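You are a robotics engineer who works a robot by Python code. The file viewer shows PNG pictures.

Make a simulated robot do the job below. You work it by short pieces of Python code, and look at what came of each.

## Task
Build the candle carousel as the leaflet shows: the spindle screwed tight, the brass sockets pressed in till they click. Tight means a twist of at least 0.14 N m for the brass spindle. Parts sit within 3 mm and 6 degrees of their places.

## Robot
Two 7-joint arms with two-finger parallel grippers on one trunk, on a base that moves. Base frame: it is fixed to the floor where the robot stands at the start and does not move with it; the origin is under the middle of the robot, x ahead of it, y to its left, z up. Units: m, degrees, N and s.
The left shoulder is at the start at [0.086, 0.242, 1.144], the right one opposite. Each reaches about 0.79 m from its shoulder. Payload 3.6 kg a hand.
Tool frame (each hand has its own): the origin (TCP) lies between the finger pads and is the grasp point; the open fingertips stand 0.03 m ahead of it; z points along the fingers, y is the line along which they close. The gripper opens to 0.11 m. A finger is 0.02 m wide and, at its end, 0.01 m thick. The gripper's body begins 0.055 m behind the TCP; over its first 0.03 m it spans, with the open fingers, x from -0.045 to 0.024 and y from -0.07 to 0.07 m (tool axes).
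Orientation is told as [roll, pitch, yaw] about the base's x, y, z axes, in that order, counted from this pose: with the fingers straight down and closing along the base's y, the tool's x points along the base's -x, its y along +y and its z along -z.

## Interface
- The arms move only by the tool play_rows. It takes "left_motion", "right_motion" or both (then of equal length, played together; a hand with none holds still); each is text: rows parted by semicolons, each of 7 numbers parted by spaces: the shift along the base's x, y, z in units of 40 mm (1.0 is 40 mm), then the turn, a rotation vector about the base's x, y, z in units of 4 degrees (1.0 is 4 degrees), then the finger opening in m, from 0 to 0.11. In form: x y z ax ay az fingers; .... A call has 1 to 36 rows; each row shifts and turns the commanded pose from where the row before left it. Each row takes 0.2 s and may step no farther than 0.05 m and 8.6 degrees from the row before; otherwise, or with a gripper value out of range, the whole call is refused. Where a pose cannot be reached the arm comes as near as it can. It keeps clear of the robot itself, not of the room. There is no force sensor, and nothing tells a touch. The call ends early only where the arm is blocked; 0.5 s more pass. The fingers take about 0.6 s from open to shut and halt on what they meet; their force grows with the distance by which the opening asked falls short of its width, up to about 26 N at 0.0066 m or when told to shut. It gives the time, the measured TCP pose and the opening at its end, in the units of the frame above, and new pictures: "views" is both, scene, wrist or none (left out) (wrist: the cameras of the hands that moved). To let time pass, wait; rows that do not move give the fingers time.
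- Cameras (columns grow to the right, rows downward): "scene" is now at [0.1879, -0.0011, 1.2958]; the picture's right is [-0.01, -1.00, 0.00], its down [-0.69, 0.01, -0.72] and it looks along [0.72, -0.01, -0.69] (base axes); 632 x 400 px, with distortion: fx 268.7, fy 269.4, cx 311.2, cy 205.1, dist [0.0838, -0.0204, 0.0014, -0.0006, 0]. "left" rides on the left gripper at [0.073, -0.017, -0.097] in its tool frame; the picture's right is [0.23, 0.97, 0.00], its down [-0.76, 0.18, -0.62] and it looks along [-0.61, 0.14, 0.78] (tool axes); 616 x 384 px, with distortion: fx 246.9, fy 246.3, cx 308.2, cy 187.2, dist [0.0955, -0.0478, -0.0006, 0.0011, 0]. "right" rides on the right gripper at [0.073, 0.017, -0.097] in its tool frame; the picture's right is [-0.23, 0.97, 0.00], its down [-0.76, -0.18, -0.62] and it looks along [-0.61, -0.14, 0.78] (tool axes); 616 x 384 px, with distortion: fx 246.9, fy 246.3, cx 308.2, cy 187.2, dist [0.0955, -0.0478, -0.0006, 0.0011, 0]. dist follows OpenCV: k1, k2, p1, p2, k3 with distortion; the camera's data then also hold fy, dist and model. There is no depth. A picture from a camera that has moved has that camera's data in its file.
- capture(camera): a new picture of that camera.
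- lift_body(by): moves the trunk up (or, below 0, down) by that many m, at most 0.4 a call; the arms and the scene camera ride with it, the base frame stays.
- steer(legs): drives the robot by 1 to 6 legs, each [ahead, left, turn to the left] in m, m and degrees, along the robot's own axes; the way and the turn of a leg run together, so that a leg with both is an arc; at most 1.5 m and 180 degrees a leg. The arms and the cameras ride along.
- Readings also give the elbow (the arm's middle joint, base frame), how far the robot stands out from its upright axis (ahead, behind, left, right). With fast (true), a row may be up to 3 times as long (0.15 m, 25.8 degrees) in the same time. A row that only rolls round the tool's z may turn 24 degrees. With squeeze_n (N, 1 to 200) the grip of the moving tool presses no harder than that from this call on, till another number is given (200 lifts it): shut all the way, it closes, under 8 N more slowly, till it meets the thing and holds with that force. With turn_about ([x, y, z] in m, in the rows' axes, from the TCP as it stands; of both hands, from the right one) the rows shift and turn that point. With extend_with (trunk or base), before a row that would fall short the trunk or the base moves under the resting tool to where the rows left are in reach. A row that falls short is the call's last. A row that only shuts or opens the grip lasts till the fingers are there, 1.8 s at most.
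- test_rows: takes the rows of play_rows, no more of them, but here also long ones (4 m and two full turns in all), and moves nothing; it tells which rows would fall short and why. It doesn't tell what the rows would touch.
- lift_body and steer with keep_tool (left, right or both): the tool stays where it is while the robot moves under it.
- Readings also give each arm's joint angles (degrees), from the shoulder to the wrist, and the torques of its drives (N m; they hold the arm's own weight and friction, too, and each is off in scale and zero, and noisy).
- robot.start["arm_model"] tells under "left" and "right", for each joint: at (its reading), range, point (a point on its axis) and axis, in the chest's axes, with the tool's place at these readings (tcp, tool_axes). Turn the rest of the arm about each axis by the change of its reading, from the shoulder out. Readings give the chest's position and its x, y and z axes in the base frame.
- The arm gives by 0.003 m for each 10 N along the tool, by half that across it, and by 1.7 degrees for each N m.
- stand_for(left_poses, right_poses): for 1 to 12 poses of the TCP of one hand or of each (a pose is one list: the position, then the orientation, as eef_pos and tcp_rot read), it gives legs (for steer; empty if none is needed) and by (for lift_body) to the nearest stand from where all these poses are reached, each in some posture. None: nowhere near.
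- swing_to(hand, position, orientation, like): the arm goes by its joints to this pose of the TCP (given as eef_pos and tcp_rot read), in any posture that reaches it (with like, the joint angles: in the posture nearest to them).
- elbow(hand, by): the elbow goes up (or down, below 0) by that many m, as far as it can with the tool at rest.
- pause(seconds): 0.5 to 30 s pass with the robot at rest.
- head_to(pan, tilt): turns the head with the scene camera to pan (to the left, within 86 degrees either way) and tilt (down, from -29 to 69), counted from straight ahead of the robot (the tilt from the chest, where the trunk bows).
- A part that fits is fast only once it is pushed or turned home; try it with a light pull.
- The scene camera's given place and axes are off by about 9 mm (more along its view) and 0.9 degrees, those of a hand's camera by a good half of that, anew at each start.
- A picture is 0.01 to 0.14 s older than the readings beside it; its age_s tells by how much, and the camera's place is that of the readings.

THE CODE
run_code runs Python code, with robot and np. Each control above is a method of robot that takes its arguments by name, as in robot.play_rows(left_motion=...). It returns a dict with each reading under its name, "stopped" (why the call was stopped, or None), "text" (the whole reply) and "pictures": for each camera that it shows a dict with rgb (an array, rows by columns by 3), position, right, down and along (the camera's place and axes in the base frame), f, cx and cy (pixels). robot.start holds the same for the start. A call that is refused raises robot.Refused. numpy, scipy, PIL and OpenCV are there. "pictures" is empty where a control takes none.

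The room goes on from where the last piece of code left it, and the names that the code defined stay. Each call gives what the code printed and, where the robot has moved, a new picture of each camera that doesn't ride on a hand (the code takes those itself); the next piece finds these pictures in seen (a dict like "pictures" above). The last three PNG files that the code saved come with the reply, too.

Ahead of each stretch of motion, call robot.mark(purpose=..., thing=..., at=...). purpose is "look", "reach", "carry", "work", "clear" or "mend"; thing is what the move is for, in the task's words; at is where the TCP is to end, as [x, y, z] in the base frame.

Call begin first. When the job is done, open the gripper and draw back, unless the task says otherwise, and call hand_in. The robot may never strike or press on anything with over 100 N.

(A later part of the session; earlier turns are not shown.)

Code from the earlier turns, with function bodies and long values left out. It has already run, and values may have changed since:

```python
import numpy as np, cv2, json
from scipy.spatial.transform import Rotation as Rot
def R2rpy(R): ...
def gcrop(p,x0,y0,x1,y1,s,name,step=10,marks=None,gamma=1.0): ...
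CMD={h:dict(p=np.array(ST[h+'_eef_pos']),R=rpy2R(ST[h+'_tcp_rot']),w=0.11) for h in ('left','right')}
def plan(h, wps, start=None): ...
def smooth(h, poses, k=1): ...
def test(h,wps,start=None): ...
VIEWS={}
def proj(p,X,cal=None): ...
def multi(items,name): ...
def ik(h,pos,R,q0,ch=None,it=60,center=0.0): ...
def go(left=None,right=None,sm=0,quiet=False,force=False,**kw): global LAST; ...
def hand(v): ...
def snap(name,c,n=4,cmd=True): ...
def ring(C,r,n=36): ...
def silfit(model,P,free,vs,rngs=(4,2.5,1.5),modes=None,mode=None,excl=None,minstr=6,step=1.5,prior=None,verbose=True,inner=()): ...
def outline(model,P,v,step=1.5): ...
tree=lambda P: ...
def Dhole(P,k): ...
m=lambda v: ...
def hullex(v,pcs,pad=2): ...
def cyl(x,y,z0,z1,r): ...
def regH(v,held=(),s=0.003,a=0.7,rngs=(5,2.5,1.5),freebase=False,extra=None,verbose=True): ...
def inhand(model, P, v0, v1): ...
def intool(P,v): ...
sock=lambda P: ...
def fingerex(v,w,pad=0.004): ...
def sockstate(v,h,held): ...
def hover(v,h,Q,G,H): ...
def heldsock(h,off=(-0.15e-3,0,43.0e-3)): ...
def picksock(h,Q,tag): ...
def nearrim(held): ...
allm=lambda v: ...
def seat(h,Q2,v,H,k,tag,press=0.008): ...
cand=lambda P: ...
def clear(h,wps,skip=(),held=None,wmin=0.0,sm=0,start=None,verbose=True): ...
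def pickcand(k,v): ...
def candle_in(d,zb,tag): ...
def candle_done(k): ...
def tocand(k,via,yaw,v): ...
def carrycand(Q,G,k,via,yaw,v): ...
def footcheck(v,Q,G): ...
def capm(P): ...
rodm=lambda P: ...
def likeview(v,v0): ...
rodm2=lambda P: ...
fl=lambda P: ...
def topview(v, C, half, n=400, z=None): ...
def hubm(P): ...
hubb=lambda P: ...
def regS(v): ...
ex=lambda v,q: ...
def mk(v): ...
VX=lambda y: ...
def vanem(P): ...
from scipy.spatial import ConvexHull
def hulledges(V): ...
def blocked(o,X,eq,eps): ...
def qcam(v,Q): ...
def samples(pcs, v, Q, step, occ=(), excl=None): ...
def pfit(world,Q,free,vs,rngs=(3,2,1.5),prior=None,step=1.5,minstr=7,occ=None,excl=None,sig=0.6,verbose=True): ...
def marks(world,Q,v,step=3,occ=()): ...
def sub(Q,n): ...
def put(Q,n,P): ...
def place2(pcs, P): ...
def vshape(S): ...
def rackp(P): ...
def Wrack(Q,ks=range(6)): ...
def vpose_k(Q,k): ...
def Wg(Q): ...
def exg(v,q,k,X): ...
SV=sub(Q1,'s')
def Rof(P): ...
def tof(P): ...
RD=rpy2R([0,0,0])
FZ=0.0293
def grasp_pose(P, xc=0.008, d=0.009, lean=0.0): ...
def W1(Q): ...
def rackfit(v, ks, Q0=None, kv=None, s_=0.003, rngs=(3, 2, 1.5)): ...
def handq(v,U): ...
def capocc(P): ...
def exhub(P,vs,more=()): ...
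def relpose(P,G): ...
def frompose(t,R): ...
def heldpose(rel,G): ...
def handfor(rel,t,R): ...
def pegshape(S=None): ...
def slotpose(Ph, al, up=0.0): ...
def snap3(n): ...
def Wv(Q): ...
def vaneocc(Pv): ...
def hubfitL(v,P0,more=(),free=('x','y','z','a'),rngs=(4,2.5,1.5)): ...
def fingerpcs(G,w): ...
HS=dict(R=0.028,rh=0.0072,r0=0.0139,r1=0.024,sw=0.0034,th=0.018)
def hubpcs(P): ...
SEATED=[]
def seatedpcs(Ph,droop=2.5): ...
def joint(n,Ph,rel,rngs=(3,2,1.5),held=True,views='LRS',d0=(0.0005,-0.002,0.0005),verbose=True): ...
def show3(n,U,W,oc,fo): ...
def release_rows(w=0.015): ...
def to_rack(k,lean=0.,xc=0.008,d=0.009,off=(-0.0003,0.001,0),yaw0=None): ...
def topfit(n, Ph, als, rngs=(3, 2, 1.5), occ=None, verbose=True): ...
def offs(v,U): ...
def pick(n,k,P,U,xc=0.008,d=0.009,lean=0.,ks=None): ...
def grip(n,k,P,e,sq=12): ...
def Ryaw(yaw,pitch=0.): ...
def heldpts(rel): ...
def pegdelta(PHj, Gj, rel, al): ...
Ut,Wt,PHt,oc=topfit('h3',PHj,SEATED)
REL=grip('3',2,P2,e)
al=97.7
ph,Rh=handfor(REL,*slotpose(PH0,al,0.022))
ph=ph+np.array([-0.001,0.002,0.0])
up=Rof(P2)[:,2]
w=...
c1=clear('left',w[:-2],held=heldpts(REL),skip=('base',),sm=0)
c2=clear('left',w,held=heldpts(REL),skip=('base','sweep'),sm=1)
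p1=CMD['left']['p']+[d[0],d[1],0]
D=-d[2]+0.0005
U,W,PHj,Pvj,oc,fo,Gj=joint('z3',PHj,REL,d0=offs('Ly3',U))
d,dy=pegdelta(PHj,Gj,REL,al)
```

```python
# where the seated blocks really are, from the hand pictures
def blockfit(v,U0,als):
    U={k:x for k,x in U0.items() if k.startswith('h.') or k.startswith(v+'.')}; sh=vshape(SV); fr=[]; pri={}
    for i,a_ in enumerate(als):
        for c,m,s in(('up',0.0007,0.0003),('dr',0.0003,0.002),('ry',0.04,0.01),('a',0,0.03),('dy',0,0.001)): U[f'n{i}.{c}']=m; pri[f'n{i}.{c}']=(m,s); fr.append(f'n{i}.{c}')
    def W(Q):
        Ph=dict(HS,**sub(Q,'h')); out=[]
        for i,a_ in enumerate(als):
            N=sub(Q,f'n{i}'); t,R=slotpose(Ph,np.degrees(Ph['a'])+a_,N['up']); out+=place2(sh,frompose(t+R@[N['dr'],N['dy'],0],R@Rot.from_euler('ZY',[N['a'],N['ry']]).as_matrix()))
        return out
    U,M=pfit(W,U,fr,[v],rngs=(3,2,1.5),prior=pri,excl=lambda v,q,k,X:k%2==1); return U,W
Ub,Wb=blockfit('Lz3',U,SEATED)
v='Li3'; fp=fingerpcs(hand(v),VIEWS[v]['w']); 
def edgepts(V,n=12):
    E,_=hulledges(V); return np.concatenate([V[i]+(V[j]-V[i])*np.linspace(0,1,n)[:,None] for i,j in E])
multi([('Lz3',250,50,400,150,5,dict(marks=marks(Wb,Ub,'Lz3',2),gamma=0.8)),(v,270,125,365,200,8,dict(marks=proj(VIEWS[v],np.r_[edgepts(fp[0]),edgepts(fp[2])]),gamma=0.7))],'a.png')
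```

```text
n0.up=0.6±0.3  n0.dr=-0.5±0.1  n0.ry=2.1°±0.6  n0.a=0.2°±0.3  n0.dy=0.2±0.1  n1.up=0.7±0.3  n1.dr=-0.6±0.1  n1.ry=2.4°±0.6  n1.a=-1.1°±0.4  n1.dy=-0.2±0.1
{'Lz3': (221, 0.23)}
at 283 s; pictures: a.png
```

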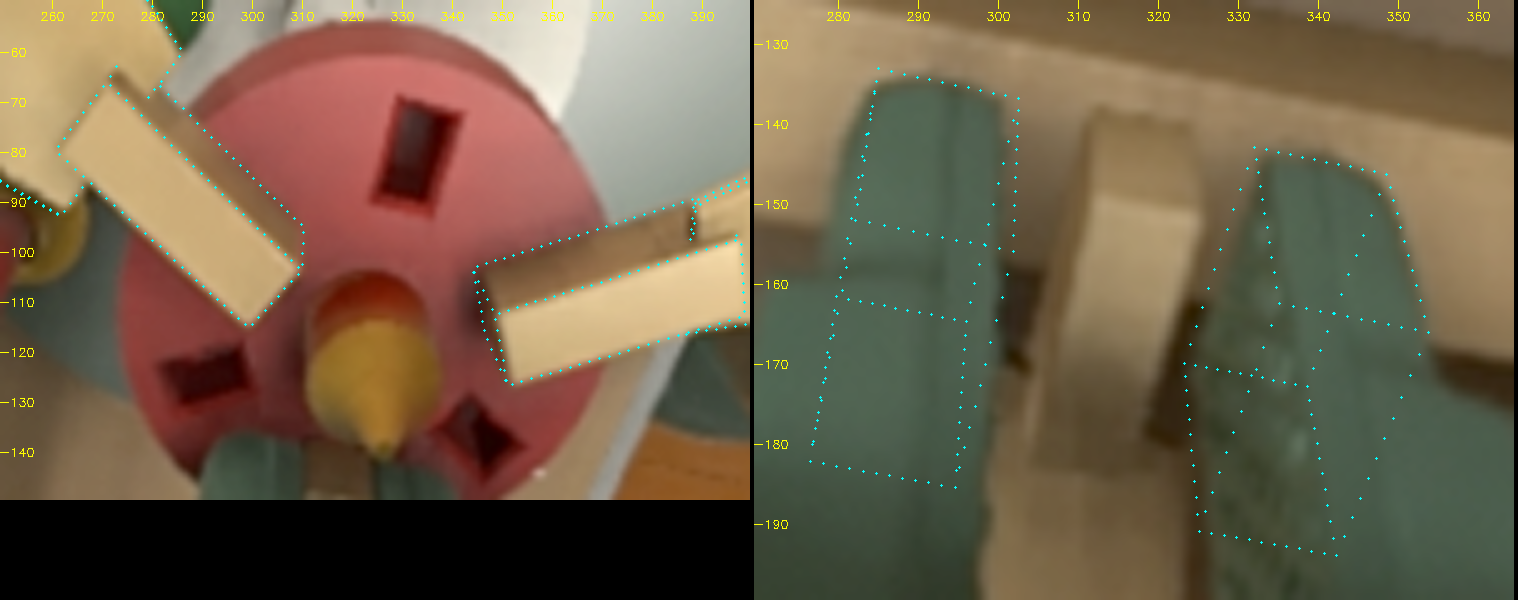

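```python
def fingerpcs(G,w):
    t,R=G; out=[]
    for s in(-1,1):
        out.append(np.array([[x,s*y,z] for x in(-0.0098,0.0098) for y in(w/2,w/2+0.0108) for z in(0.008,FZ)])@R.T+t)
        out.append(np.array([[x,s*y,z] for x in(-0.011,0.011) for y in(w/2,w/2+0.0158) for z in(-0.055,0.008)])@R.T+t)
    return out
def gap(As,Bs):
    best=1
    for A in As:
        pa=edgepts(A,60); ea=ConvexHull(A).equations
        for B in Bs:
            eb=ConvexHull(B).equations; pb=edgepts(B,40)
            best=min(best,(pa@eb[:,:3].T+eb[:,3]).max(1).min(),(pb@ea[:,:3].T+ea[:,3]).max(1).min())
    return round(best*1000,1)
RI=0.0134
def nbgap(rel,al,Ph,w=0.0115,dz=0.):
    G=handfor(rel,*slotpose(Ph,al,dz)); f=fingerpcs(G,w); capP=[np.concatenate([ring(tof(Ph)+[0,0,z],r,16) for z,r in((0,0.0066),(0.016,0.0066),(0.031,0.001))])]
    own=place2(vshape(SV),heldpose(rel,G))[1:]
    return dict(neighbours=gap(f,seatedpcs(Ph)),cap=gap(f,capP),own_blade=gap(fingerpcs(G,0.0078),own))
SEATED.append(60); PH0=dict(PHj,rx=0,ry=0,a=np.radians(37.7))
GR={-24:dict(xc=0.01425,d=0.0023,lean=-24),24:dict(xc=0.00755,d=0.002,lean=24),0:dict(xc=0.0095,d=0.008,lean=0)}
Pz=dict(x=0,y=0,z=0,a=0)
for k,g in GR.items():
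    rel=relpose(Pz,grasp_pose(Pz,**g)); print(k,nbgap(rel,37.7,PH0),nbgap(rel,37.7,PH0,w=0.0078))
P3,pg,Rg,ph=to_rack(3,off=(0,-0.0003,0),**GR[-24]); print(pg,R2rpy(Rg))
p0=CMD['left']['p']
w=[dict(dp=[0,0,0.012],n=1),dict(dp=[0,0.002,0.024],n=1),dict(dp=[0.002,0.01,0.012],R=Ryaw(-252),n=1),dict(p=[0.545,0.10,1.112],R=Ryaw(-172),w=0.018,n=5),dict(p=[0.58,0.20,1.075],R=Ryaw(-92),n=5),dict(p=[0.595,0.245,0.97],R=Ryaw(-20,-12),n=5),dict(p=ph+[0,0,0.02],R=Rg,n=3),dict(p=ph,n=2)]
c1=clear('left',w[3:],start=plan('left',w[:3])[-1]); c2=clear('left',w,sm=1,skip=('sweep',)); test('left',w)
for al_,ln in((37.7,-24),(-82.3,-24),(-202.3,24)):
    rel=relpose(Pz,grasp_pose(Pz,**GR[ln])); p,R=handfor(rel,*slotpose(PH0,al_,0.04)); q,e_=ik('left',p,R,np.array([118,-4.5,-91,73,144,-112,68+al_+40]),center=3.0); print(al_,q.round(),round(e_,4))
for k,ln in((3,-24),(4,-24),(5,24)):
    _,p,R,_=to_rack(k,**GR[ln]); q,e_=ik('left',p,R,np.array([101.5,15.6,-110.6,68.0,126.5,-87.1,75.3]),center=3.0); print(k,q.round(),round(e_,4))
```

```text
-24 {'neighbours': np.float64(1.1), 'cap': np.float64(5.5), 'own_blade': np.float64(0.5)} {'neighbours': np.float64(1.7), 'cap': np.float64(5.5), 'own_blade': np.float64(0.5)}
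24 {'neighbours': np.float64(0.6), 'cap': np.float64(4.4), 'own_blade': np.float64(0.9)} {'neighbours': np.float64(0.9), 'cap': np.float64(4.2), 'own_blade': np.float64(0.9)}
0 {'neighbours': np.float64(-0.8), 'cap': np.float64(6.6), 'own_blade': np.float64(0.7)} {'neighbours': np.float64(0.1), 'cap': np.float64(6.6), 'own_blade': np.float64(0.7)}
[0.6039 0.2475 0.8659] [ -0.     -21.4944   6.7393]
clearance [('sweep', 27, 5), ('captip', 36, 0), ('cap', 44, 0), ('hub', 53, 0)] of 20
clearance [('cap', 9, 0), ('captip', 12, 0), ('hub', 12, 0), ('rod', 16, 0)] of 23
23 rows: every row is in reach
37.7 [ 134.  -10. -102.   77.  140. -111.  149.] 0.0
-82.3 [ 109.    5.  -75.   84.  130. -100.   23.] 0.0
-202.3 [ 121.    8.  -85.  103.  120. -101.  -80.] 0.0
3 [  96.   35. -102.   98.   86.  -80.   93.] 0.0
4 [  95.   44. -101.  100.   85.  -78.   86.] 0.0
5 [  89.   14.  -81.   23.  136. -138.   62.] 0.0
at 283 s; pictures: scene
```

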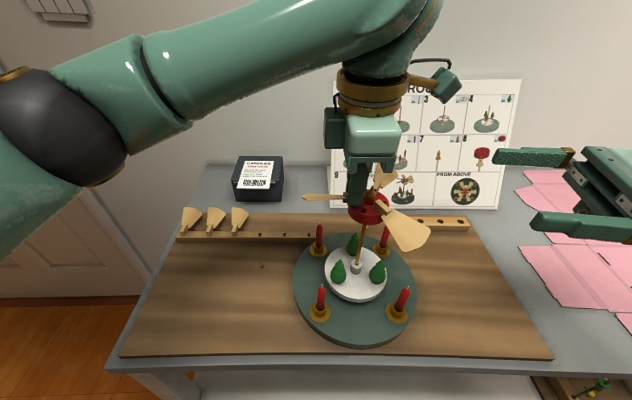

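```python
assert c1>0.008 and c2>0.002
robot.mark(purpose='clear',thing='vane',at=[float(p0[0]),float(p0[1]),1.10])
r=go(left=release_rows(),quiet=True)
robot.mark(purpose='reach',thing='vane',at=pg.round(4).tolist())
r=go(left=w,sm=1,fast=True)
snap3('h4')
U,W=rackfit('Lh4',range(3,6),rngs=(4,3,2,1.5))
Ut,Wt,PHt,oc=topfit('h4',PHj,SEATED)
gcrop(VIEWS['Lh4'],160,60,500,240,4,'a.png',step=20,marks=marks(W,U,'Lh4'),gamma=0.8)
multi([('Rh4',220,50,430,180,4,dict(gamma=0.8,marks=marks(Wt,Ut,'Rh4',4,oc))),('Sh4',290,130,450,270,4,dict(gamma=0.8,marks=marks(Wt,Ut,'Sh4',4,oc)))],'b.png')
```

```text
t 288.9 stopped None chest [0.1211, 0.0284, 1.1481]
  left [0.6068 0.2474 0.895 ] [ -0.3  -21.5    6.54] w 0.0182 err mm [ 1.7  -0.23  3.16] deg [-0.27 -0.04 -0.31] | reading-cam [ 1.3 -1.5 -1.9] 
     q [115.1, 29.9, -123.7, 99.1, 93.2, -63.7, 92.6] tau [15.64, -0.69, 7.1, -0.82, -0.3, 0.09, -0.04] ["left joints allow a turn about the tool's z of: [260.0, -80.0]"]
Sh4 [-0.8  0.2 -0.3] [ 0.01 -0.   -0.  ]
Lh4.x=0.6±0.1  Lh4.y=-0.3±0.1  Lh4.z=-0.6±0.1  Lh4.rx=-0.3°±0.0  Lh4.ry=0.0°±0.1  Lh4.rz=0.0°±0.0
{'Lh4': (948, 0.2)}
h.x=526.4±0.1  h.y=-11.4±0.1  h.z=1027.1±0.1  h.a=37.1°±0.5  h.rx=0.1°±0.3  h.ry=-0.1°±0.3  n0.up=1.0±0.2  n0.dr=0.9±0.2  n0.ry=2.5°±0.3  n0.a=0.6°±0.6  n1.up=0.6±0.2  n1.dr=0.2±0.2  n1.ry=0.3°±0.5  n1.a=-1.1°±0.6  n2.up=0.5±0.3  n2.dr=0.1±0.4  n2.ry=0.6°±0.5  n2.a=1.9°±0.7
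{'Rh4': (335, 0.29), 'Sh4': (398, 0.29)}
at 289 s; pictures: scene, a.png, b.png
```

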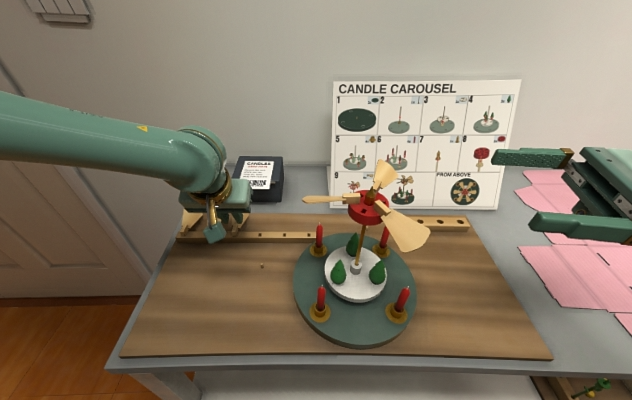

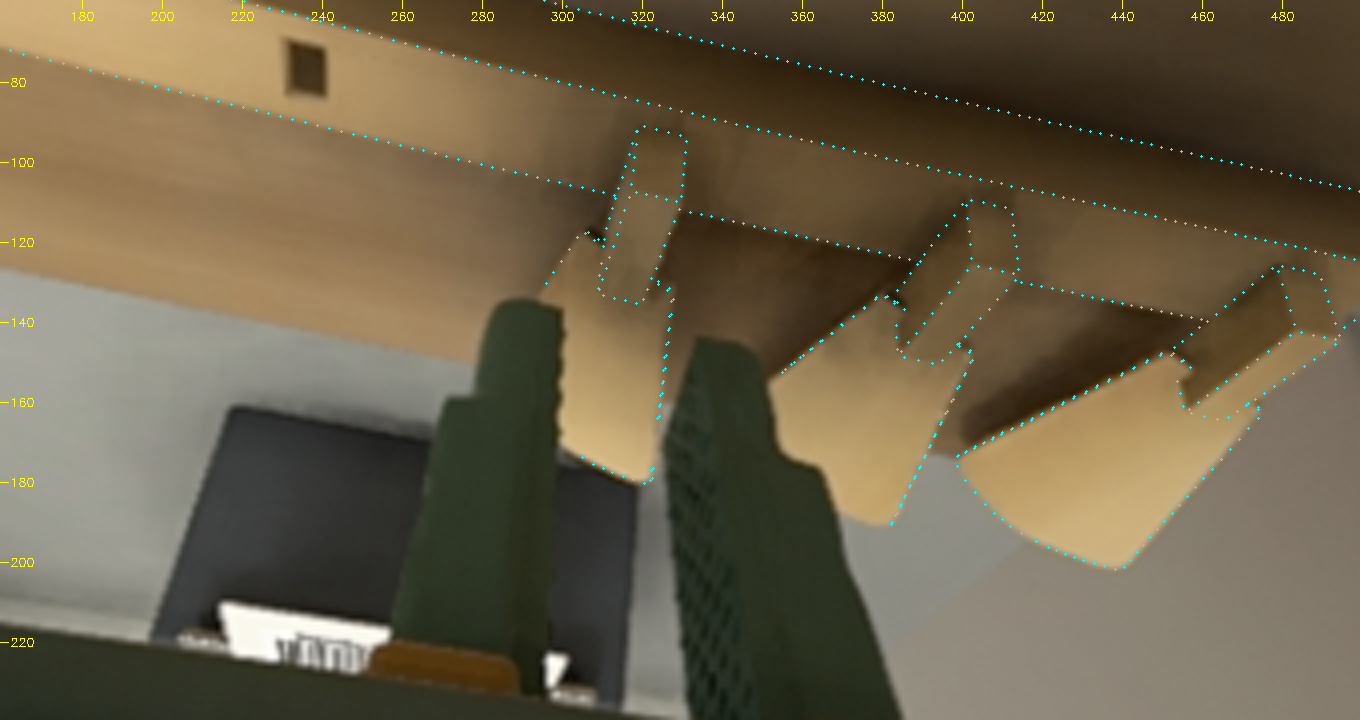

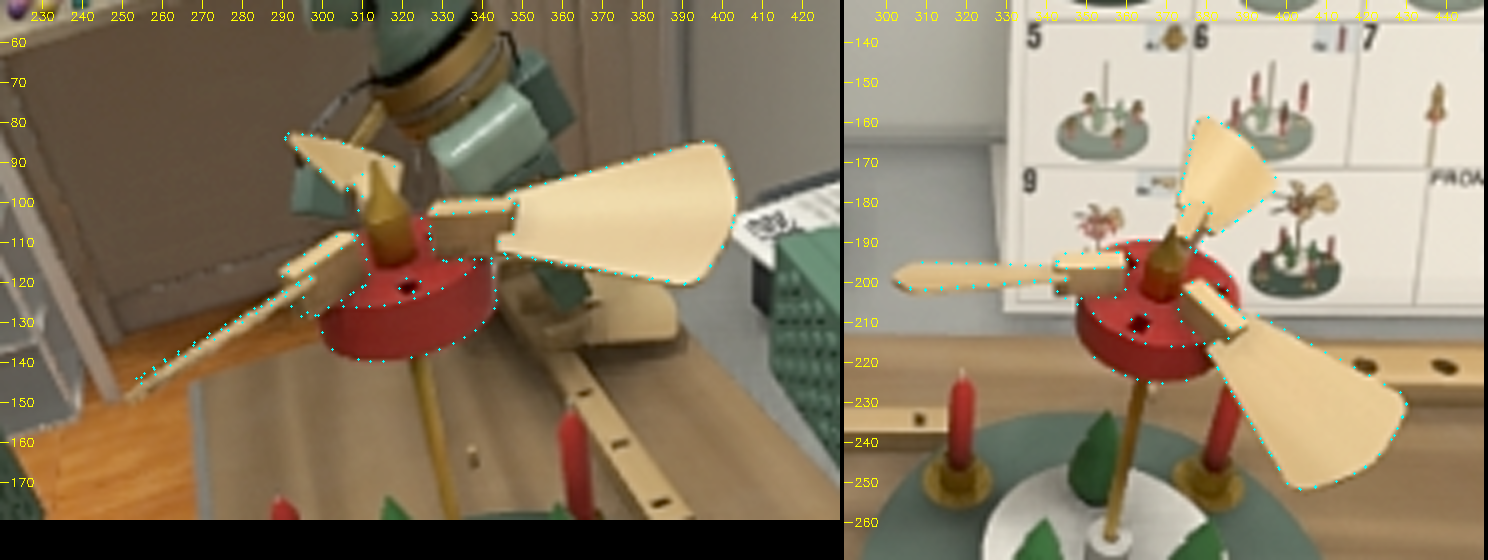

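```python
def pick(n,k,P,U,xc=0.008,d=0.009,lean=0.):
    pg,Rg=grasp_pose(P,xc,d,lean); pg=pg-offs('Lh'+n,U); up=Rof(P)[:,2]
    go(left=[dict(p=pg+up*0.012,R=Rg,n=1),dict(p=pg+up*0.004,n=1),dict(p=pg+up*0.0005,w=0.016,n=1)],quiet=True)
    snap('Li'+n,'left',4); U,W=rackfit('Li'+n,range(k,6)); t,R=handq('Li'+n,U); pg2,_=grasp_pose(P,xc,d,lean); e=(pg2-t)@Rof(P); print('to go, vane axes mm',(e*1000).round(1))
    gcrop(VIEWS['Li'+n],260,90,440,230,6,'a.png',step=10,marks=marks(W,U,'Li'+n),gamma=0.6)
    return e
e=pick('4',3,P3,U,**GR[-24])
```

```text
Li4.x=-0.4±0.1  Li4.y=0.4±0.1  Li4.z=-0.4±0.1  Li4.rx=-0.3°±0.0  Li4.ry=0.2°±0.1  Li4.rz=-0.1°±0.0
{'Li4': (836, 0.19)}
to go, vane axes mm [ 0.9 -0.8 -0.7]
at 290 s; pictures: scene, a.png
```

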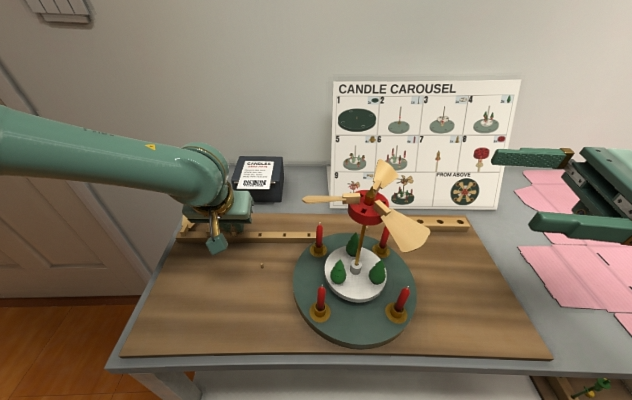

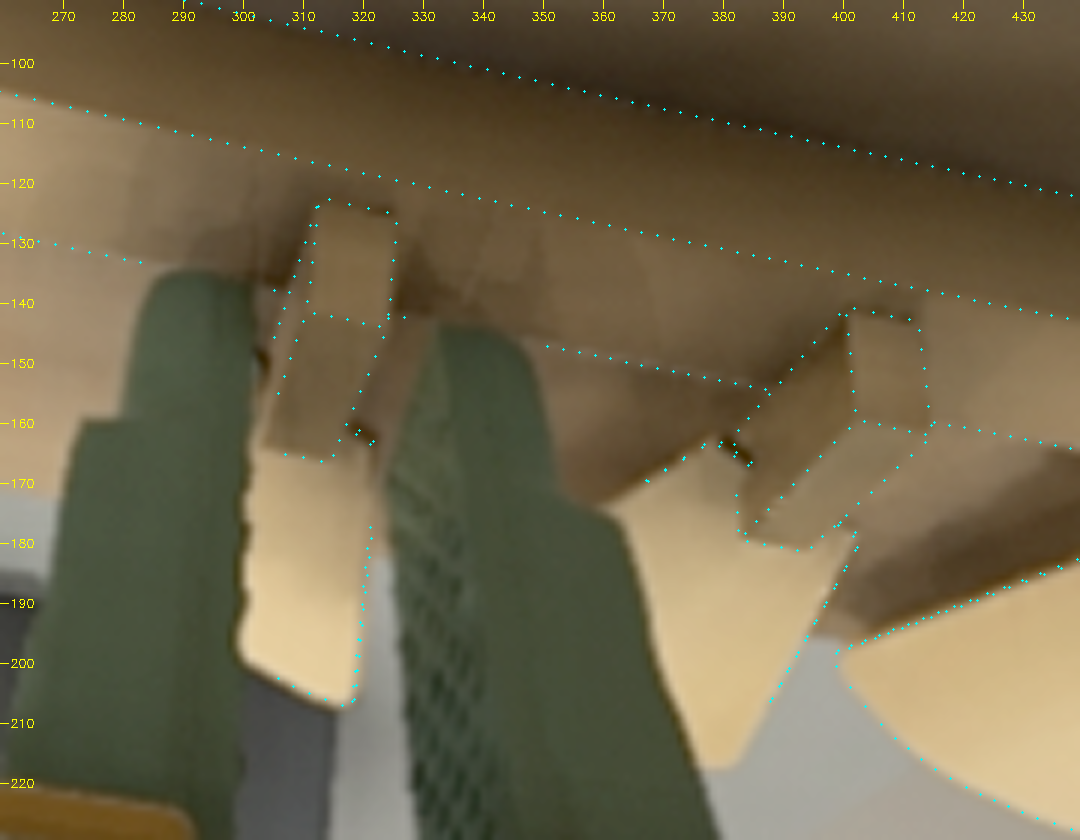

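```python
def grip(n,k,P,e,sq=12):
    go(left=[dict(dp=Rof(P)@e,w=0.0125,n=1)],quiet=True); r=go(left=[dict(w=0.0,n=1)],squeeze_n=sq)
    v='Li'+n+'g'; snap(v,'left',4); U,W=rackfit(v,range(k,6)); G=handq(v,U); rel=relpose(P,G); print('in hand',rel[0].round(4),np.degrees(Rot.from_matrix(RD.T@rel[1]).as_rotvec()).round(2))
    gcrop(VIEWS[v],260,90,440,230,6,'b.png',step=10,marks=marks(W,U,v),gamma=0.6)
    assert 0.0055<r['left_width']<0.009
    pitch=Rot.from_matrix(RD.T@rel[1]).as_rotvec()[1]
    return np.array([rel[0][0],0,rel[0][2]]),RD.T@Rot.from_euler('y',pitch).as_matrix()
REL=grip('4',3,P3,e)
def apex(rel):
    c=np.array([[x,0,FZ] for x in(-0.0098,0.0098)]); print('fingertip corners on the vane, mm',((c-rel[0])@rel[1]*1000).round(1)[:,[0,2]].tolist())
apex(REL); PH0=dict(PHt,rx=0,ry=0,a=np.radians(37.5)); print(nbgap(REL,37.5,PH0))
```

```text
t 291.4 stopped None chest [0.1192, 0.0282, 1.1477]
  left [0.6058 0.2473 0.8709] [  0.01 -21.47   6.65] w 0.0073 err mm [ 1.49 -0.12  4.61] deg [ 0.01  0.02 -0.08] | reading-cam [-0.2 -0.4 -1.7] 
     q [112.0, 29.2, -124.3, 98.0, 89.5, -62.2, 93.9] tau [14.62, -0.63, 6.41, -0.1, -0.14, 0.26, 0.0] ["left joints allow a turn about the tool's z of: [260.0, -70.0]"]
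Li4g.x=-0.5±0.1  Li4g.y=0.2±0.1  Li4g.z=0.7±0.1  Li4g.rx=-0.2°±0.0  Li4g.ry=0.1°±0.1  Li4g.rz=-0.1°±0.0
{'Li4g': (831, 0.19)}
in hand [0.0122 0.0002 0.0224] [ 0.21 23.9   0.07]
fingertip corners on the vane, mm [[22.9, 2.6], [5.0, -5.3]]
{'neighbours': np.float64(1.2), 'cap': np.float64(5.6), 'own_blade': np.float64(1.5)}
at 291 s; pictures: scene, b.png
```

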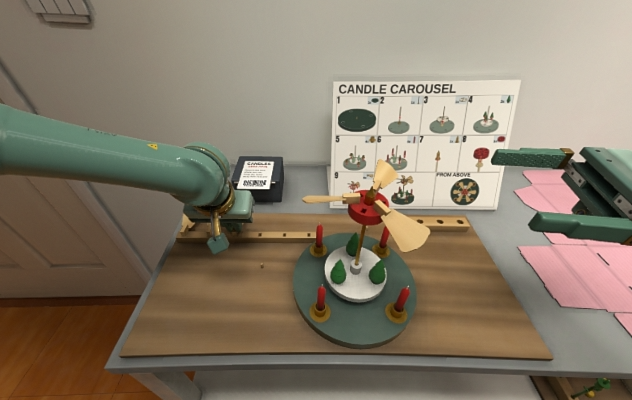

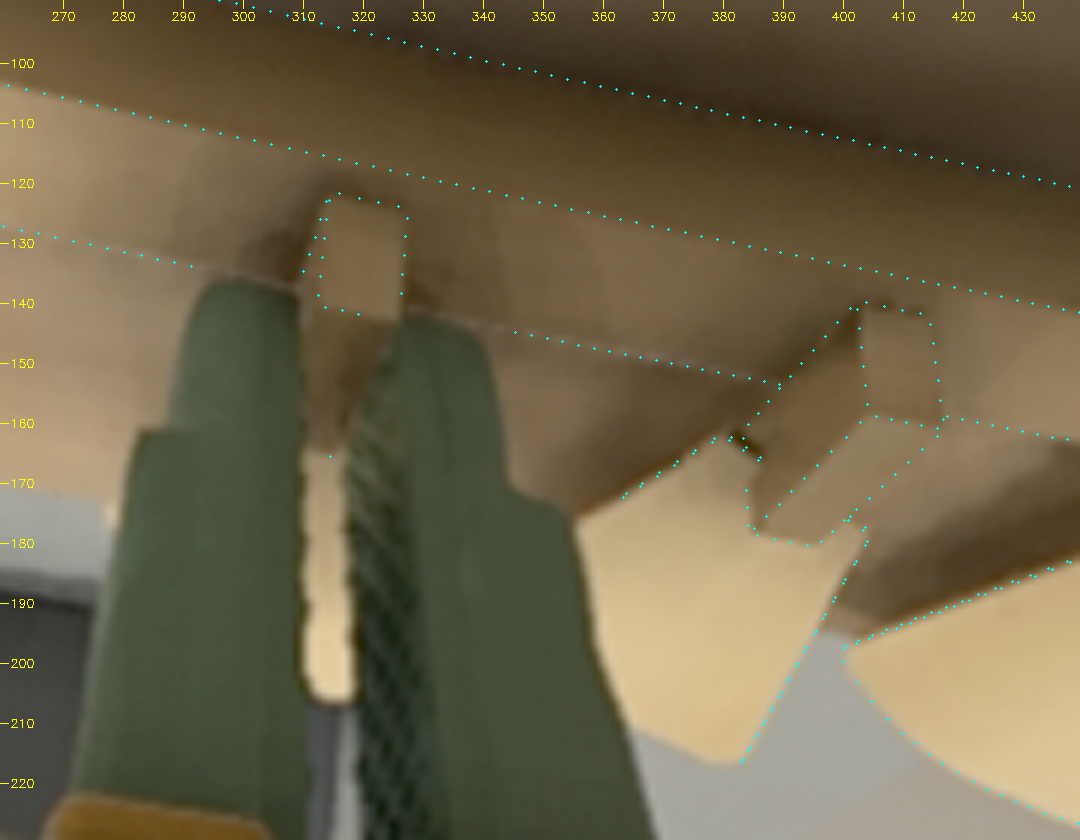

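```python
al=37.5
ph,Rh=handfor(REL,*slotpose(PH0,al,0.022)); ph=ph+np.array([-0.001,0.002,0.0005]); print(ph,R2rpy(Rh))
up=Rof(P3)[:,2]
robot.mark(purpose='carry',thing='vane',at=(ph-[0,0,0.022]).round(4).tolist())
r=go(left=[dict(dp=up*0.009,n=1)])
snap('Lj4','left',3)
multi([('Li4g',285,100,350,215,8,dict(gamma=0.6)),('Lj4',285,100,350,215,8,dict(gamma=0.6))],'a.png')
```

```text
[0.5377 0.0001 1.089 ] [ -0.  -23.9  37.5]
t 292.1 stopped None chest [0.1195, 0.0282, 1.1477]
  left [0.6052 0.2472 0.8776] [  0.05 -21.47   6.43] w 0.0073 err mm [ 0.5  -0.3   2.33] deg [ 0.04  0.02 -0.29] | reading-cam [ 0.1 -0.4 -0.2] 
     q [112.9, 29.5, -124.0, 98.4, 90.7, -62.9, 93.5] tau [16.18, -0.02, 7.29, -0.97, -0.17, 0.16, -0.05] ["left joints allow a turn about the tool's z of: [260.0, -80.0]"]
at 292 s; pictures: scene, a.png
```

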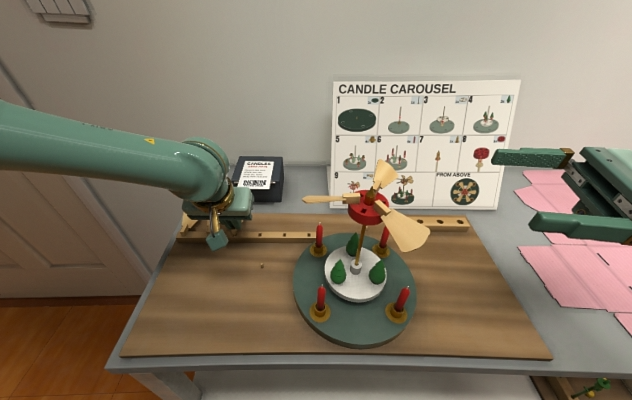

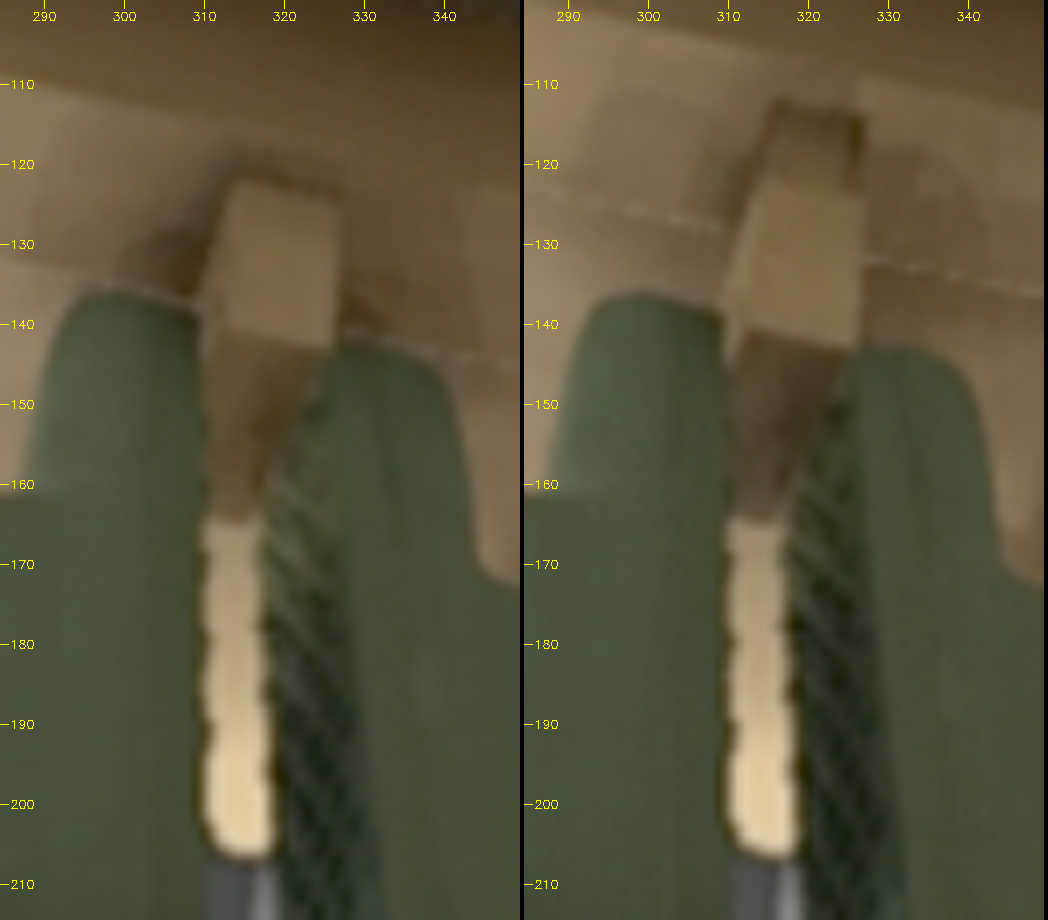

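```python
w=[dict(dp=up*0.016,n=1),dict(p=[0.608,0.247,0.97],n=2),dict(p=[0.598,0.21,1.09],R=Ryaw(15,-22)),dict(p=[0.57,0.10,1.124],R=Ryaw(28,-23)),dict(p=ph+[0.004,0.008,0.032],R=Rh),dict(p=ph+[0,0,0.012],n=1),dict(p=ph+[0,0,0.003],n=1),dict(p=ph,n=1)]
c1=clear('left',w[:-3],held=heldpts(REL),skip=('base',),sm=0); c2=clear('left',w,held=heldpts(REL),skip=('base','sweep'),sm=1); test('left',w)
def pathgap(w,rel,Ph,last=8,sm=1):
    ps=plan('left',w)
    if sm: smooth('left',ps,sm)
    sp=seatedpcs(Ph); return [gap(fingerpcs((q['p'],q['R']),max(q['w'],0.0078))+(place2(vshape(SV)+pegshape(),heldpose(rel,(q['p'],q['R']))) if rel else []),sp) for q in ps[-last:]]
g=pathgap(w,REL,PH0); print([float(x) for x in g])
assert c1>0.008 and c2>0.004 and min(g)>5
r=go(left=w,sm=1)
snap3('y4')
U,W,PHj,Pvj,oc,fo,Gj=joint('y4',dict(PHt,a=np.radians(37.5)),REL,rngs=(4,3,2,1.5))
d,dy=pegdelta(PHj,Gj,REL,al)
def show3(n,U,W,oc,fo):
    multi([('L'+n,250,25,390,175,5,dict(marks=marks(W,U,'L'+n,3,oc),gamma=0.7)),('R'+n,240,50,410,170,5,dict(marks=marks(W,U,'R'+n,3,oc+fo),gamma=0.8))],'a.png')
    multi([('S'+n,280,130,460,280,5,dict(marks=marks(W,U,'S'+n,3,oc+fo),gamma=0.8))],'b.png')
show3('y4',U,W,oc,fo)
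```

```text
clearance [('sweep', 16, 13), ('captip', 23, 13), ('cap', 30, 13), ('hub', 41, 13)] of 14
clearance [('cap', 8, 15), ('hub', 9, 16), ('captip', 11, 15), ('rod', 14, 16)] of 17
17 rows: every row is in reach
[56.4, 44.1, 35.7, 29.5, 22.9, 10.1, 5.2, 5.0]
Traceback (most recent call last):
  File "code161", line 9, in <module>
    assert c1>0.008 and c2>0.004 and min(g)>5
           ^^^^^^^^^^^^^^^^^^^^^^^^^^^^^^^^^^
AssertionError
at 292 s; pictures: scene
```

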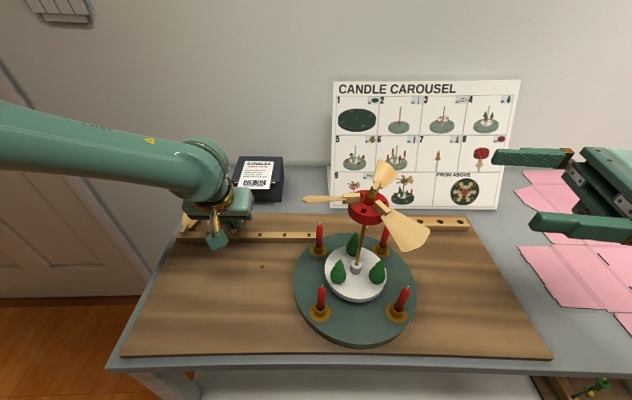

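```python
r=go(left=w,sm=1)
snap3('y4')
U,W,PHj,Pvj,oc,fo,Gj=joint('y4',dict(PHt,a=np.radians(37.5)),REL,rngs=(4,3,2,1.5))
d,dy=pegdelta(PHj,Gj,REL,al)
def show3(n,U,W,oc,fo):
    multi([('L'+n,250,25,390,175,5,dict(marks=marks(W,U,'L'+n,3,oc),gamma=0.7)),('R'+n,240,50,410,170,5,dict(marks=marks(W,U,'R'+n,3,oc+fo),gamma=0.8))],'a.png')
    multi([('S'+n,280,130,460,280,5,dict(marks=marks(W,U,'S'+n,3,oc+fo),gamma=0.8))],'b.png')
show3('y4',U,W,oc,fo)
```

```text
t 295.8 stopped None chest [0.1205, 0.0287, 1.1481]
  left [ 0.5383 -0.0006  1.0918] [  0.03 -23.94  37.1 ] w 0.0073 err mm [ 0.66 -0.67  2.81] deg [ 0.05 -0.02 -0.39] | reading-cam [ 0.5 -2.  -1.4] 
     q [141.9, -12.8, -114.1, 78.9, 144.0, -95.1, 139.2] tau [13.39, 6.3, 4.51, -3.66, -0.34, -0.15, -0.01] ["left joints allow a turn about the tool's z of: [350.0, -50.0]"]
Sy4 [-0.8  0.4 -0.2] [ 0.01 -0.01 -0.04]
h.x=526.3±0.1  h.y=-11.4±0.1  h.z=1027.3±0.1  h.a=37.8°±0.2  h.rx=0.3°±0.3  h.ry=-0.3°±0.3  Ly4.x=1.2±0.2  Ly4.y=-2.3±0.2  Ly4.z=-0.4±0.2  Ly4.rx=0.2°±0.2  Ly4.ry=-0.1°±0.2  Ly4.rz=-0.1°±0.2  q.ry=-0.8°±0.3
{'Ly4': (225, 0.29), 'Ry4': (177, 0.42), 'Sy4': (114, 0.29)}
to the seat mm [ -0.4   0.2 -21.8] deg [ 0.1 -0.2  0.4]
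at 296 s; pictures: scene, a.png, b.png
```

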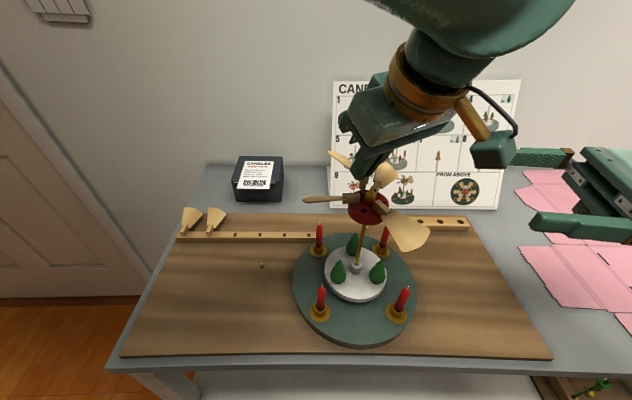

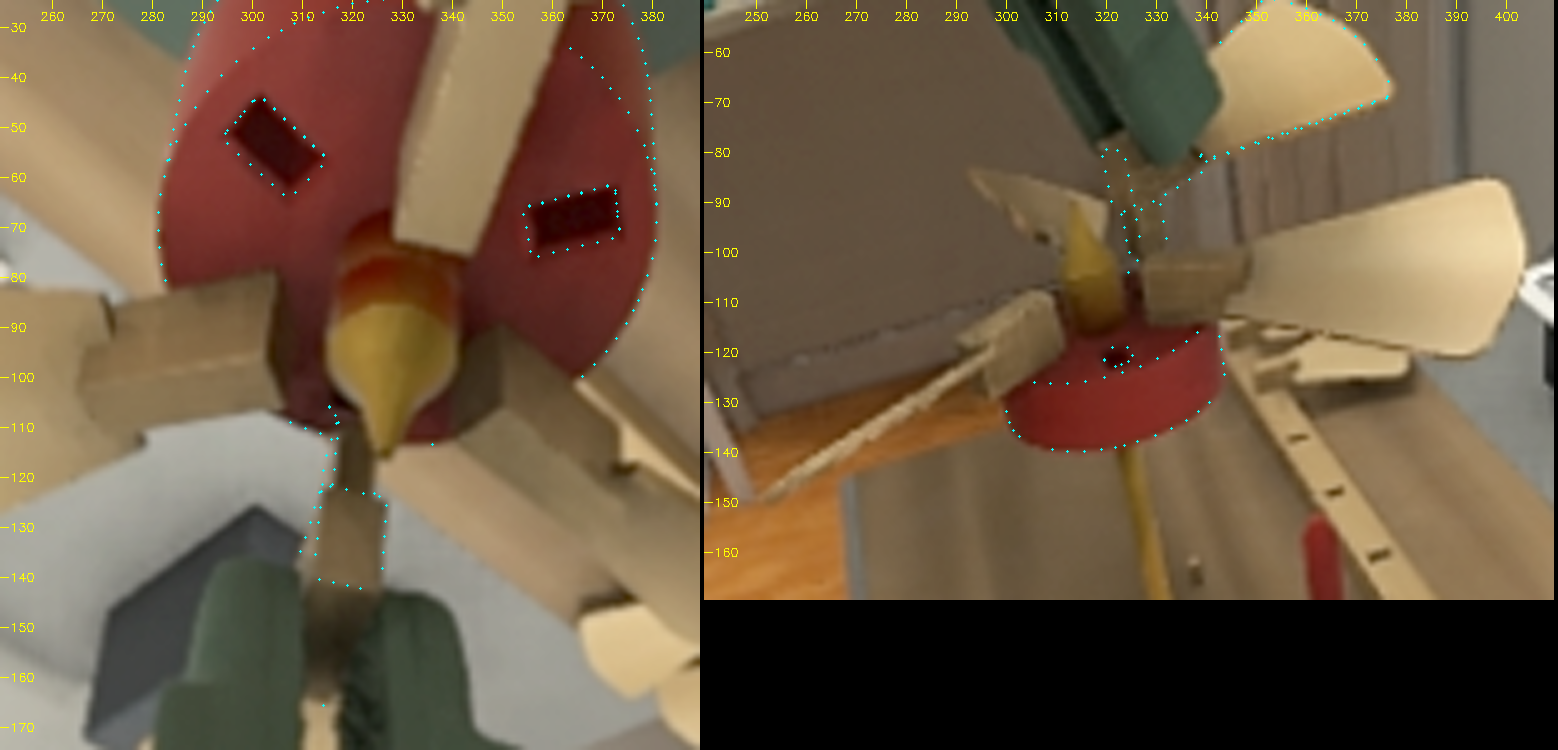

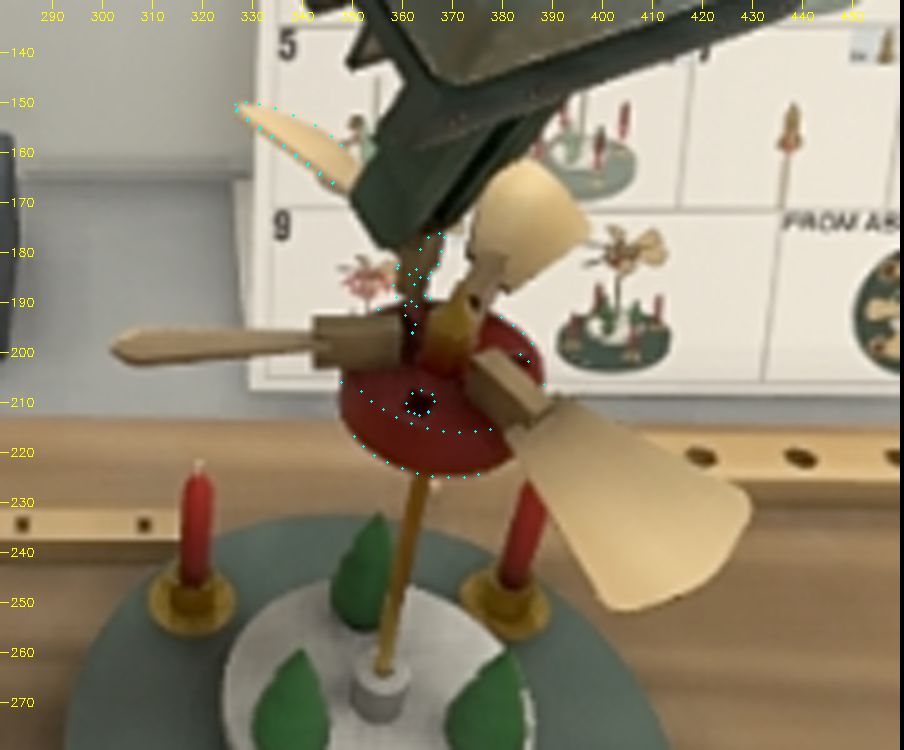

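```python
def insert(n,d,al,U,PHj):
    rad=np.array([np.cos(np.radians(al)),np.sin(np.radians(al)),0]); p1=CMD['left']['p']+[d[0],d[1],0]+0.0002*rad; D=-d[2]
    r=go(left=[dict(p=p1-[0,0,x],n=1) for x in (D-0.016,D-0.012,D-0.008,D-0.004,D-0.001,D)])
    snap3('z'+n)
    U,W,PHj,Pvj,oc,fo,Gj=joint('z'+n,PHj,REL,d0=offs('Ly'+n,U))
    d,dy=pegdelta(PHj,Gj,REL,al); print('finger gap to neighbours, shut and open',gap(fingerpcs(Gj,0.0078),seatedpcs(PHj)),gap(fingerpcs(Gj,0.0115),seatedpcs(PHj)))
    multi([('Lz'+n,250,45,390,185,5,dict(gamma=0.7)),('Rz'+n,240,50,410,170,5,dict(gamma=0.8))],'a.png')
    multi([('Sz'+n,280,130,460,280,5,dict(marks=marks(W,U,'Sz'+n,3,oc+fo),gamma=0.8))],'b.png')
    return U,PHj,Gj,d
U,PHj,Gj,d=insert('4',d,al,U,PHj)
```

```text
t 297.3 stopped None chest [0.1204, 0.0287, 1.1481]
  left [ 0.539  -0.0006  1.0688] [  0.09 -23.97  37.45] w 0.0073 err mm [ 1.6  -0.97  1.58] deg [ 0.11 -0.01 -0.01] | reading-cam [-0.8 -1.4  0.4] 
     q [140.2, -13.3, -115.4, 80.3, 141.6, -92.6, 140.5] tau [12.87, 5.9, 4.33, -4.19, -0.35, -0.25, 0.05] ["left joints allow a turn about the tool's z of: [350.0, -50.0]"]
Sz4 [-0.9  0.3 -0.2] [ 0.01 -0.   -0.04]
h.x=526.1±0.1  h.y=-11.6±0.1  h.z=1027.0±0.1  h.a=38.0°±0.2  h.rx=-0.4°±0.3  h.ry=-0.1°±0.3  Lz4.x=1.7±0.2  Lz4.y=-2.1±0.2  Lz4.z=-0.7±0.2  Lz4.rx=-0.1°±0.2  Lz4.ry=0.0°±0.2  Lz4.rz=0.2°±0.1  q.ry=-1.0°±0.4
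{'Lz4': (229, 0.3), 'Rz4': (123, 0.23), 'Sz4': (108, 0.31)}
to the seat mm [-0.8 -0.3 -0.2] deg [-0.3 -0.2  0.2]
finger gap to neighbours, shut and open 2.2 1.6
at 297 s; pictures: scene, a.png, b.png
```

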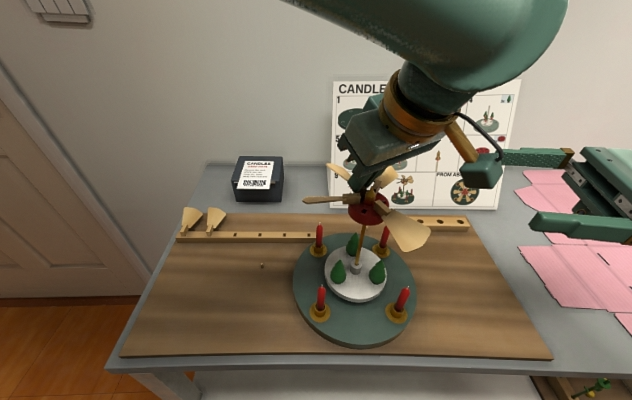

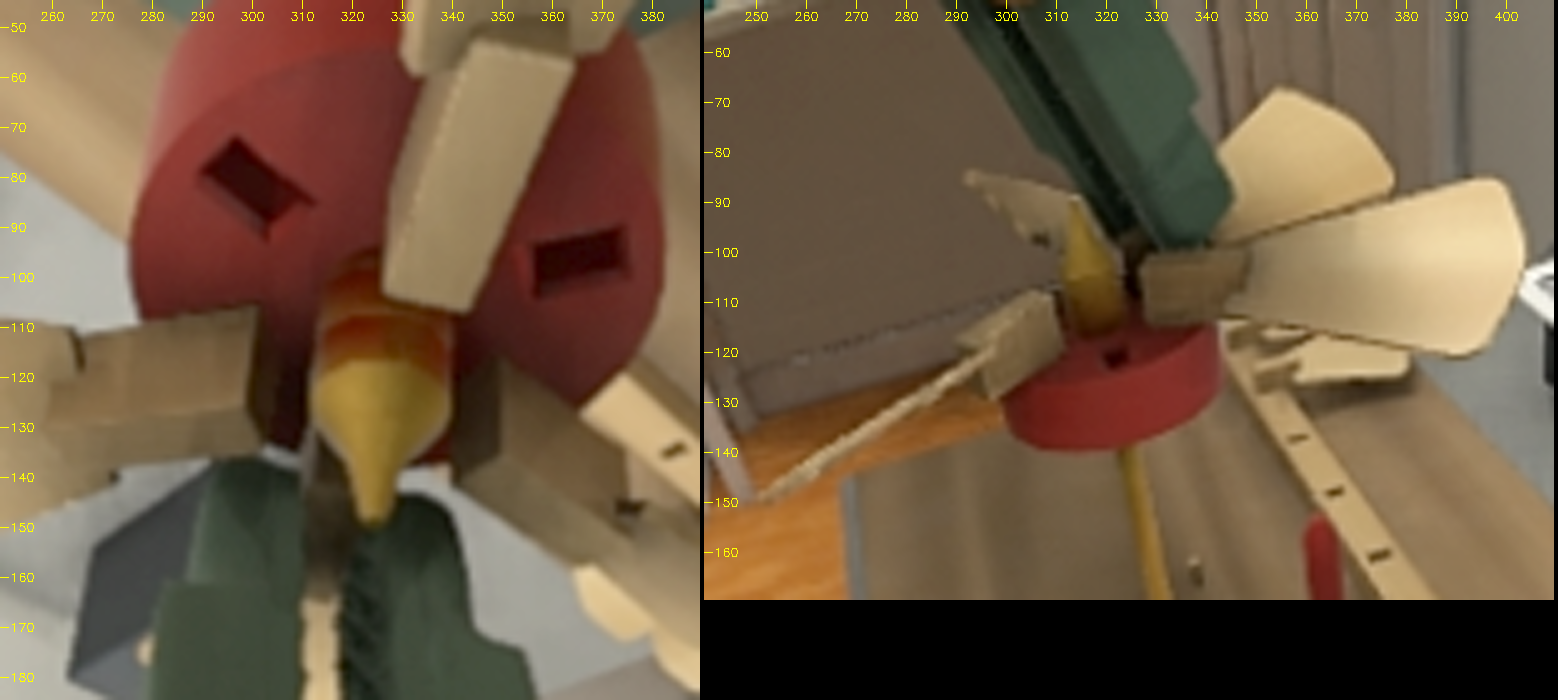

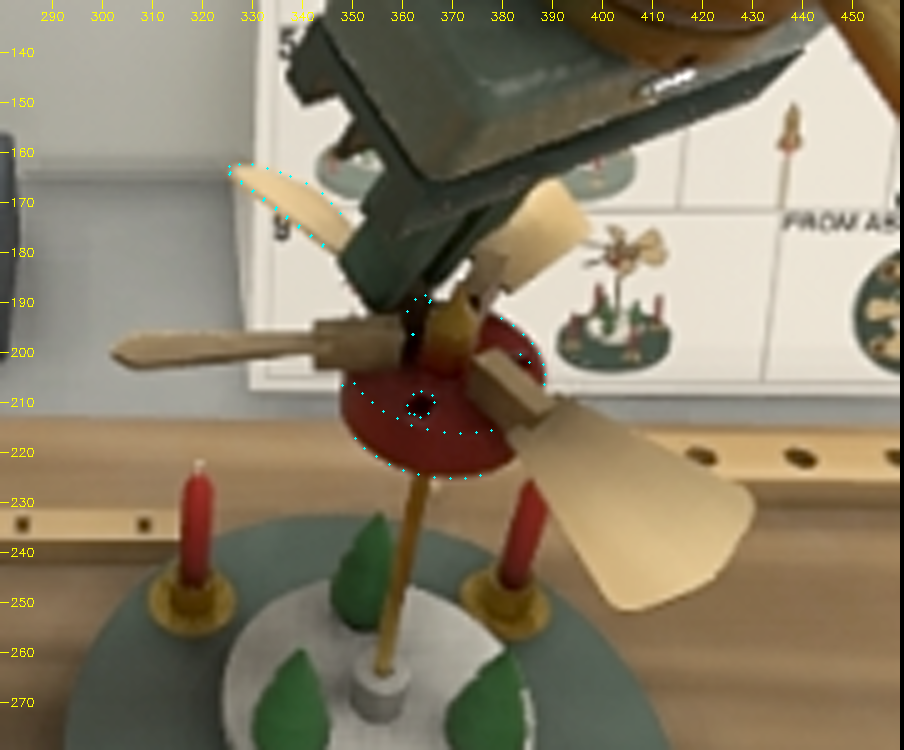

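```python
SEATED.append(0)
P4,pg,Rg,ph=to_rack(4,off=(0.0002,0,0),**GR[-24]); print(pg,R2rpy(Rg))
p0=CMD['left']['p']
rel_rows=[dict(dp=[0,0,-0.0007],n=1),dict(w=0.0115,n=1),dict(n=1)]
w=[dict(dp=[0,0,0.004],n=1),dict(dp=[0,0,0.012],n=1),dict(dp=[0.001,0.002,0.022],n=1),dict(p=[0.555,0.08,1.118],R=Ryaw(30,-23),w=0.018),dict(p=[0.585,0.22,1.07],R=Ryaw(16,-22)),dict(p=[0.598,0.29,0.97],R=Rg),dict(p=ph+[0,0,0.02],n=2),dict(p=ph,n=2)]
c1=clear('left',w[3:],start=plan('left',w[:3])[-1]); c2=clear('left',w,sm=1,skip=('sweep',),wmin=0.0115); test('left',w)
assert c1>0.008 and c2>0.002
robot.mark(purpose='clear',thing='vane',at=[float(p0[0]),float(p0[1]),1.105])
r=go(left=rel_rows,quiet=True); print(r['left_width']); assert r['left_width']>0.0105
robot.mark(purpose='reach',thing='vane',at=pg.round(4).tolist())
r=go(left=w,sm=1)
snap3('h5')
U,W=rackfit('Lh5',range(4,6),rngs=(4,3,2,1.5))
Ut,Wt,PHt,oc=topfit('h5',PHj,SEATED)
gcrop(VIEWS['Lh5'],160,60,500,240,4,'a.png',step=20,marks=marks(W,U,'Lh5'),gamma=0.7)
multi([('Rh5',220,50,430,180,4,dict(gamma=0.8,marks=marks(Wt,Ut,'Rh5',4,oc))),('Sh5',290,130,450,270,4,dict(gamma=0.8,marks=marks(Wt,Ut,'Sh5',4,oc)))],'b.png')
```

```text
[0.5975 0.3016 0.8659] [ -0.     -21.4944   6.7393]
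clearance [('sweep', 24, 0), ('captip', 33, 0), ('cap', 41, 0), ('hub', 49, 0)] of 16
clearance [('captip', 8, 0), ('cap', 10, 0), ('hub', 12, 0), ('rod', 19, 0)] of 19
19 rows: every row is in reach
0.0131
t 302.8 stopped None chest [0.1205, 0.029, 1.1481]
  left [0.5996 0.3009 0.8942] [  0.02 -21.34   6.81] w 0.0177 err mm [ 1.06 -0.77  2.35] deg [-0.    0.16  0.07] | reading-cam [-0.3  0.1 -0.4] 
     q [108.9, 41.2, -114.7, 101.0, 91.2, -70.5, 86.5] tau [15.16, -0.36, 7.54, -0.27, -0.32, 0.1, -0.04] ["left joints allow a turn about the tool's z of: [250.0, -80.0]"]
Sh5 [-0.4  0.1 -0.6] [ 0.01  0.   -0.01]
Lh5.x=-0.6±0.1  Lh5.y=0.3±0.1  Lh5.z=-0.1±0.1  Lh5.rx=-0.2°±0.1  Lh5.ry=0.2°±0.1  Lh5.rz=0.3°±0.1
{'Lh5': (670, 0.16)}
h.x=526.4±0.1  h.y=-11.5±0.1  h.z=1026.7±0.1  h.a=37.9°±0.4  h.rx=-1.5°±0.3  h.ry=0.0°±0.2  n0.up=0.8±0.2  n0.dr=0.8±0.2  n0.ry=2.7°±0.3  n0.a=-0.2°±0.5  n1.up=0.9±0.2  n1.dr=0.3±0.2  n1.ry=0.6°±0.5  n1.a=-1.1°±0.6  n2.up=0.6±0.3  n2.dr=0.0±0.4  n2.ry=0.0°±0.5  n2.a=1.9°±0.7  n3.up=0.8±0.3  n3.dr=1.4±0.3  n3.ry=2.3°±0.4  n3.a=0.1°±0.6
{'Rh5': (383, 0.29), 'Sh5': (480, 0.28)}
at 303 s; pictures: scene, a.png, b.png
```

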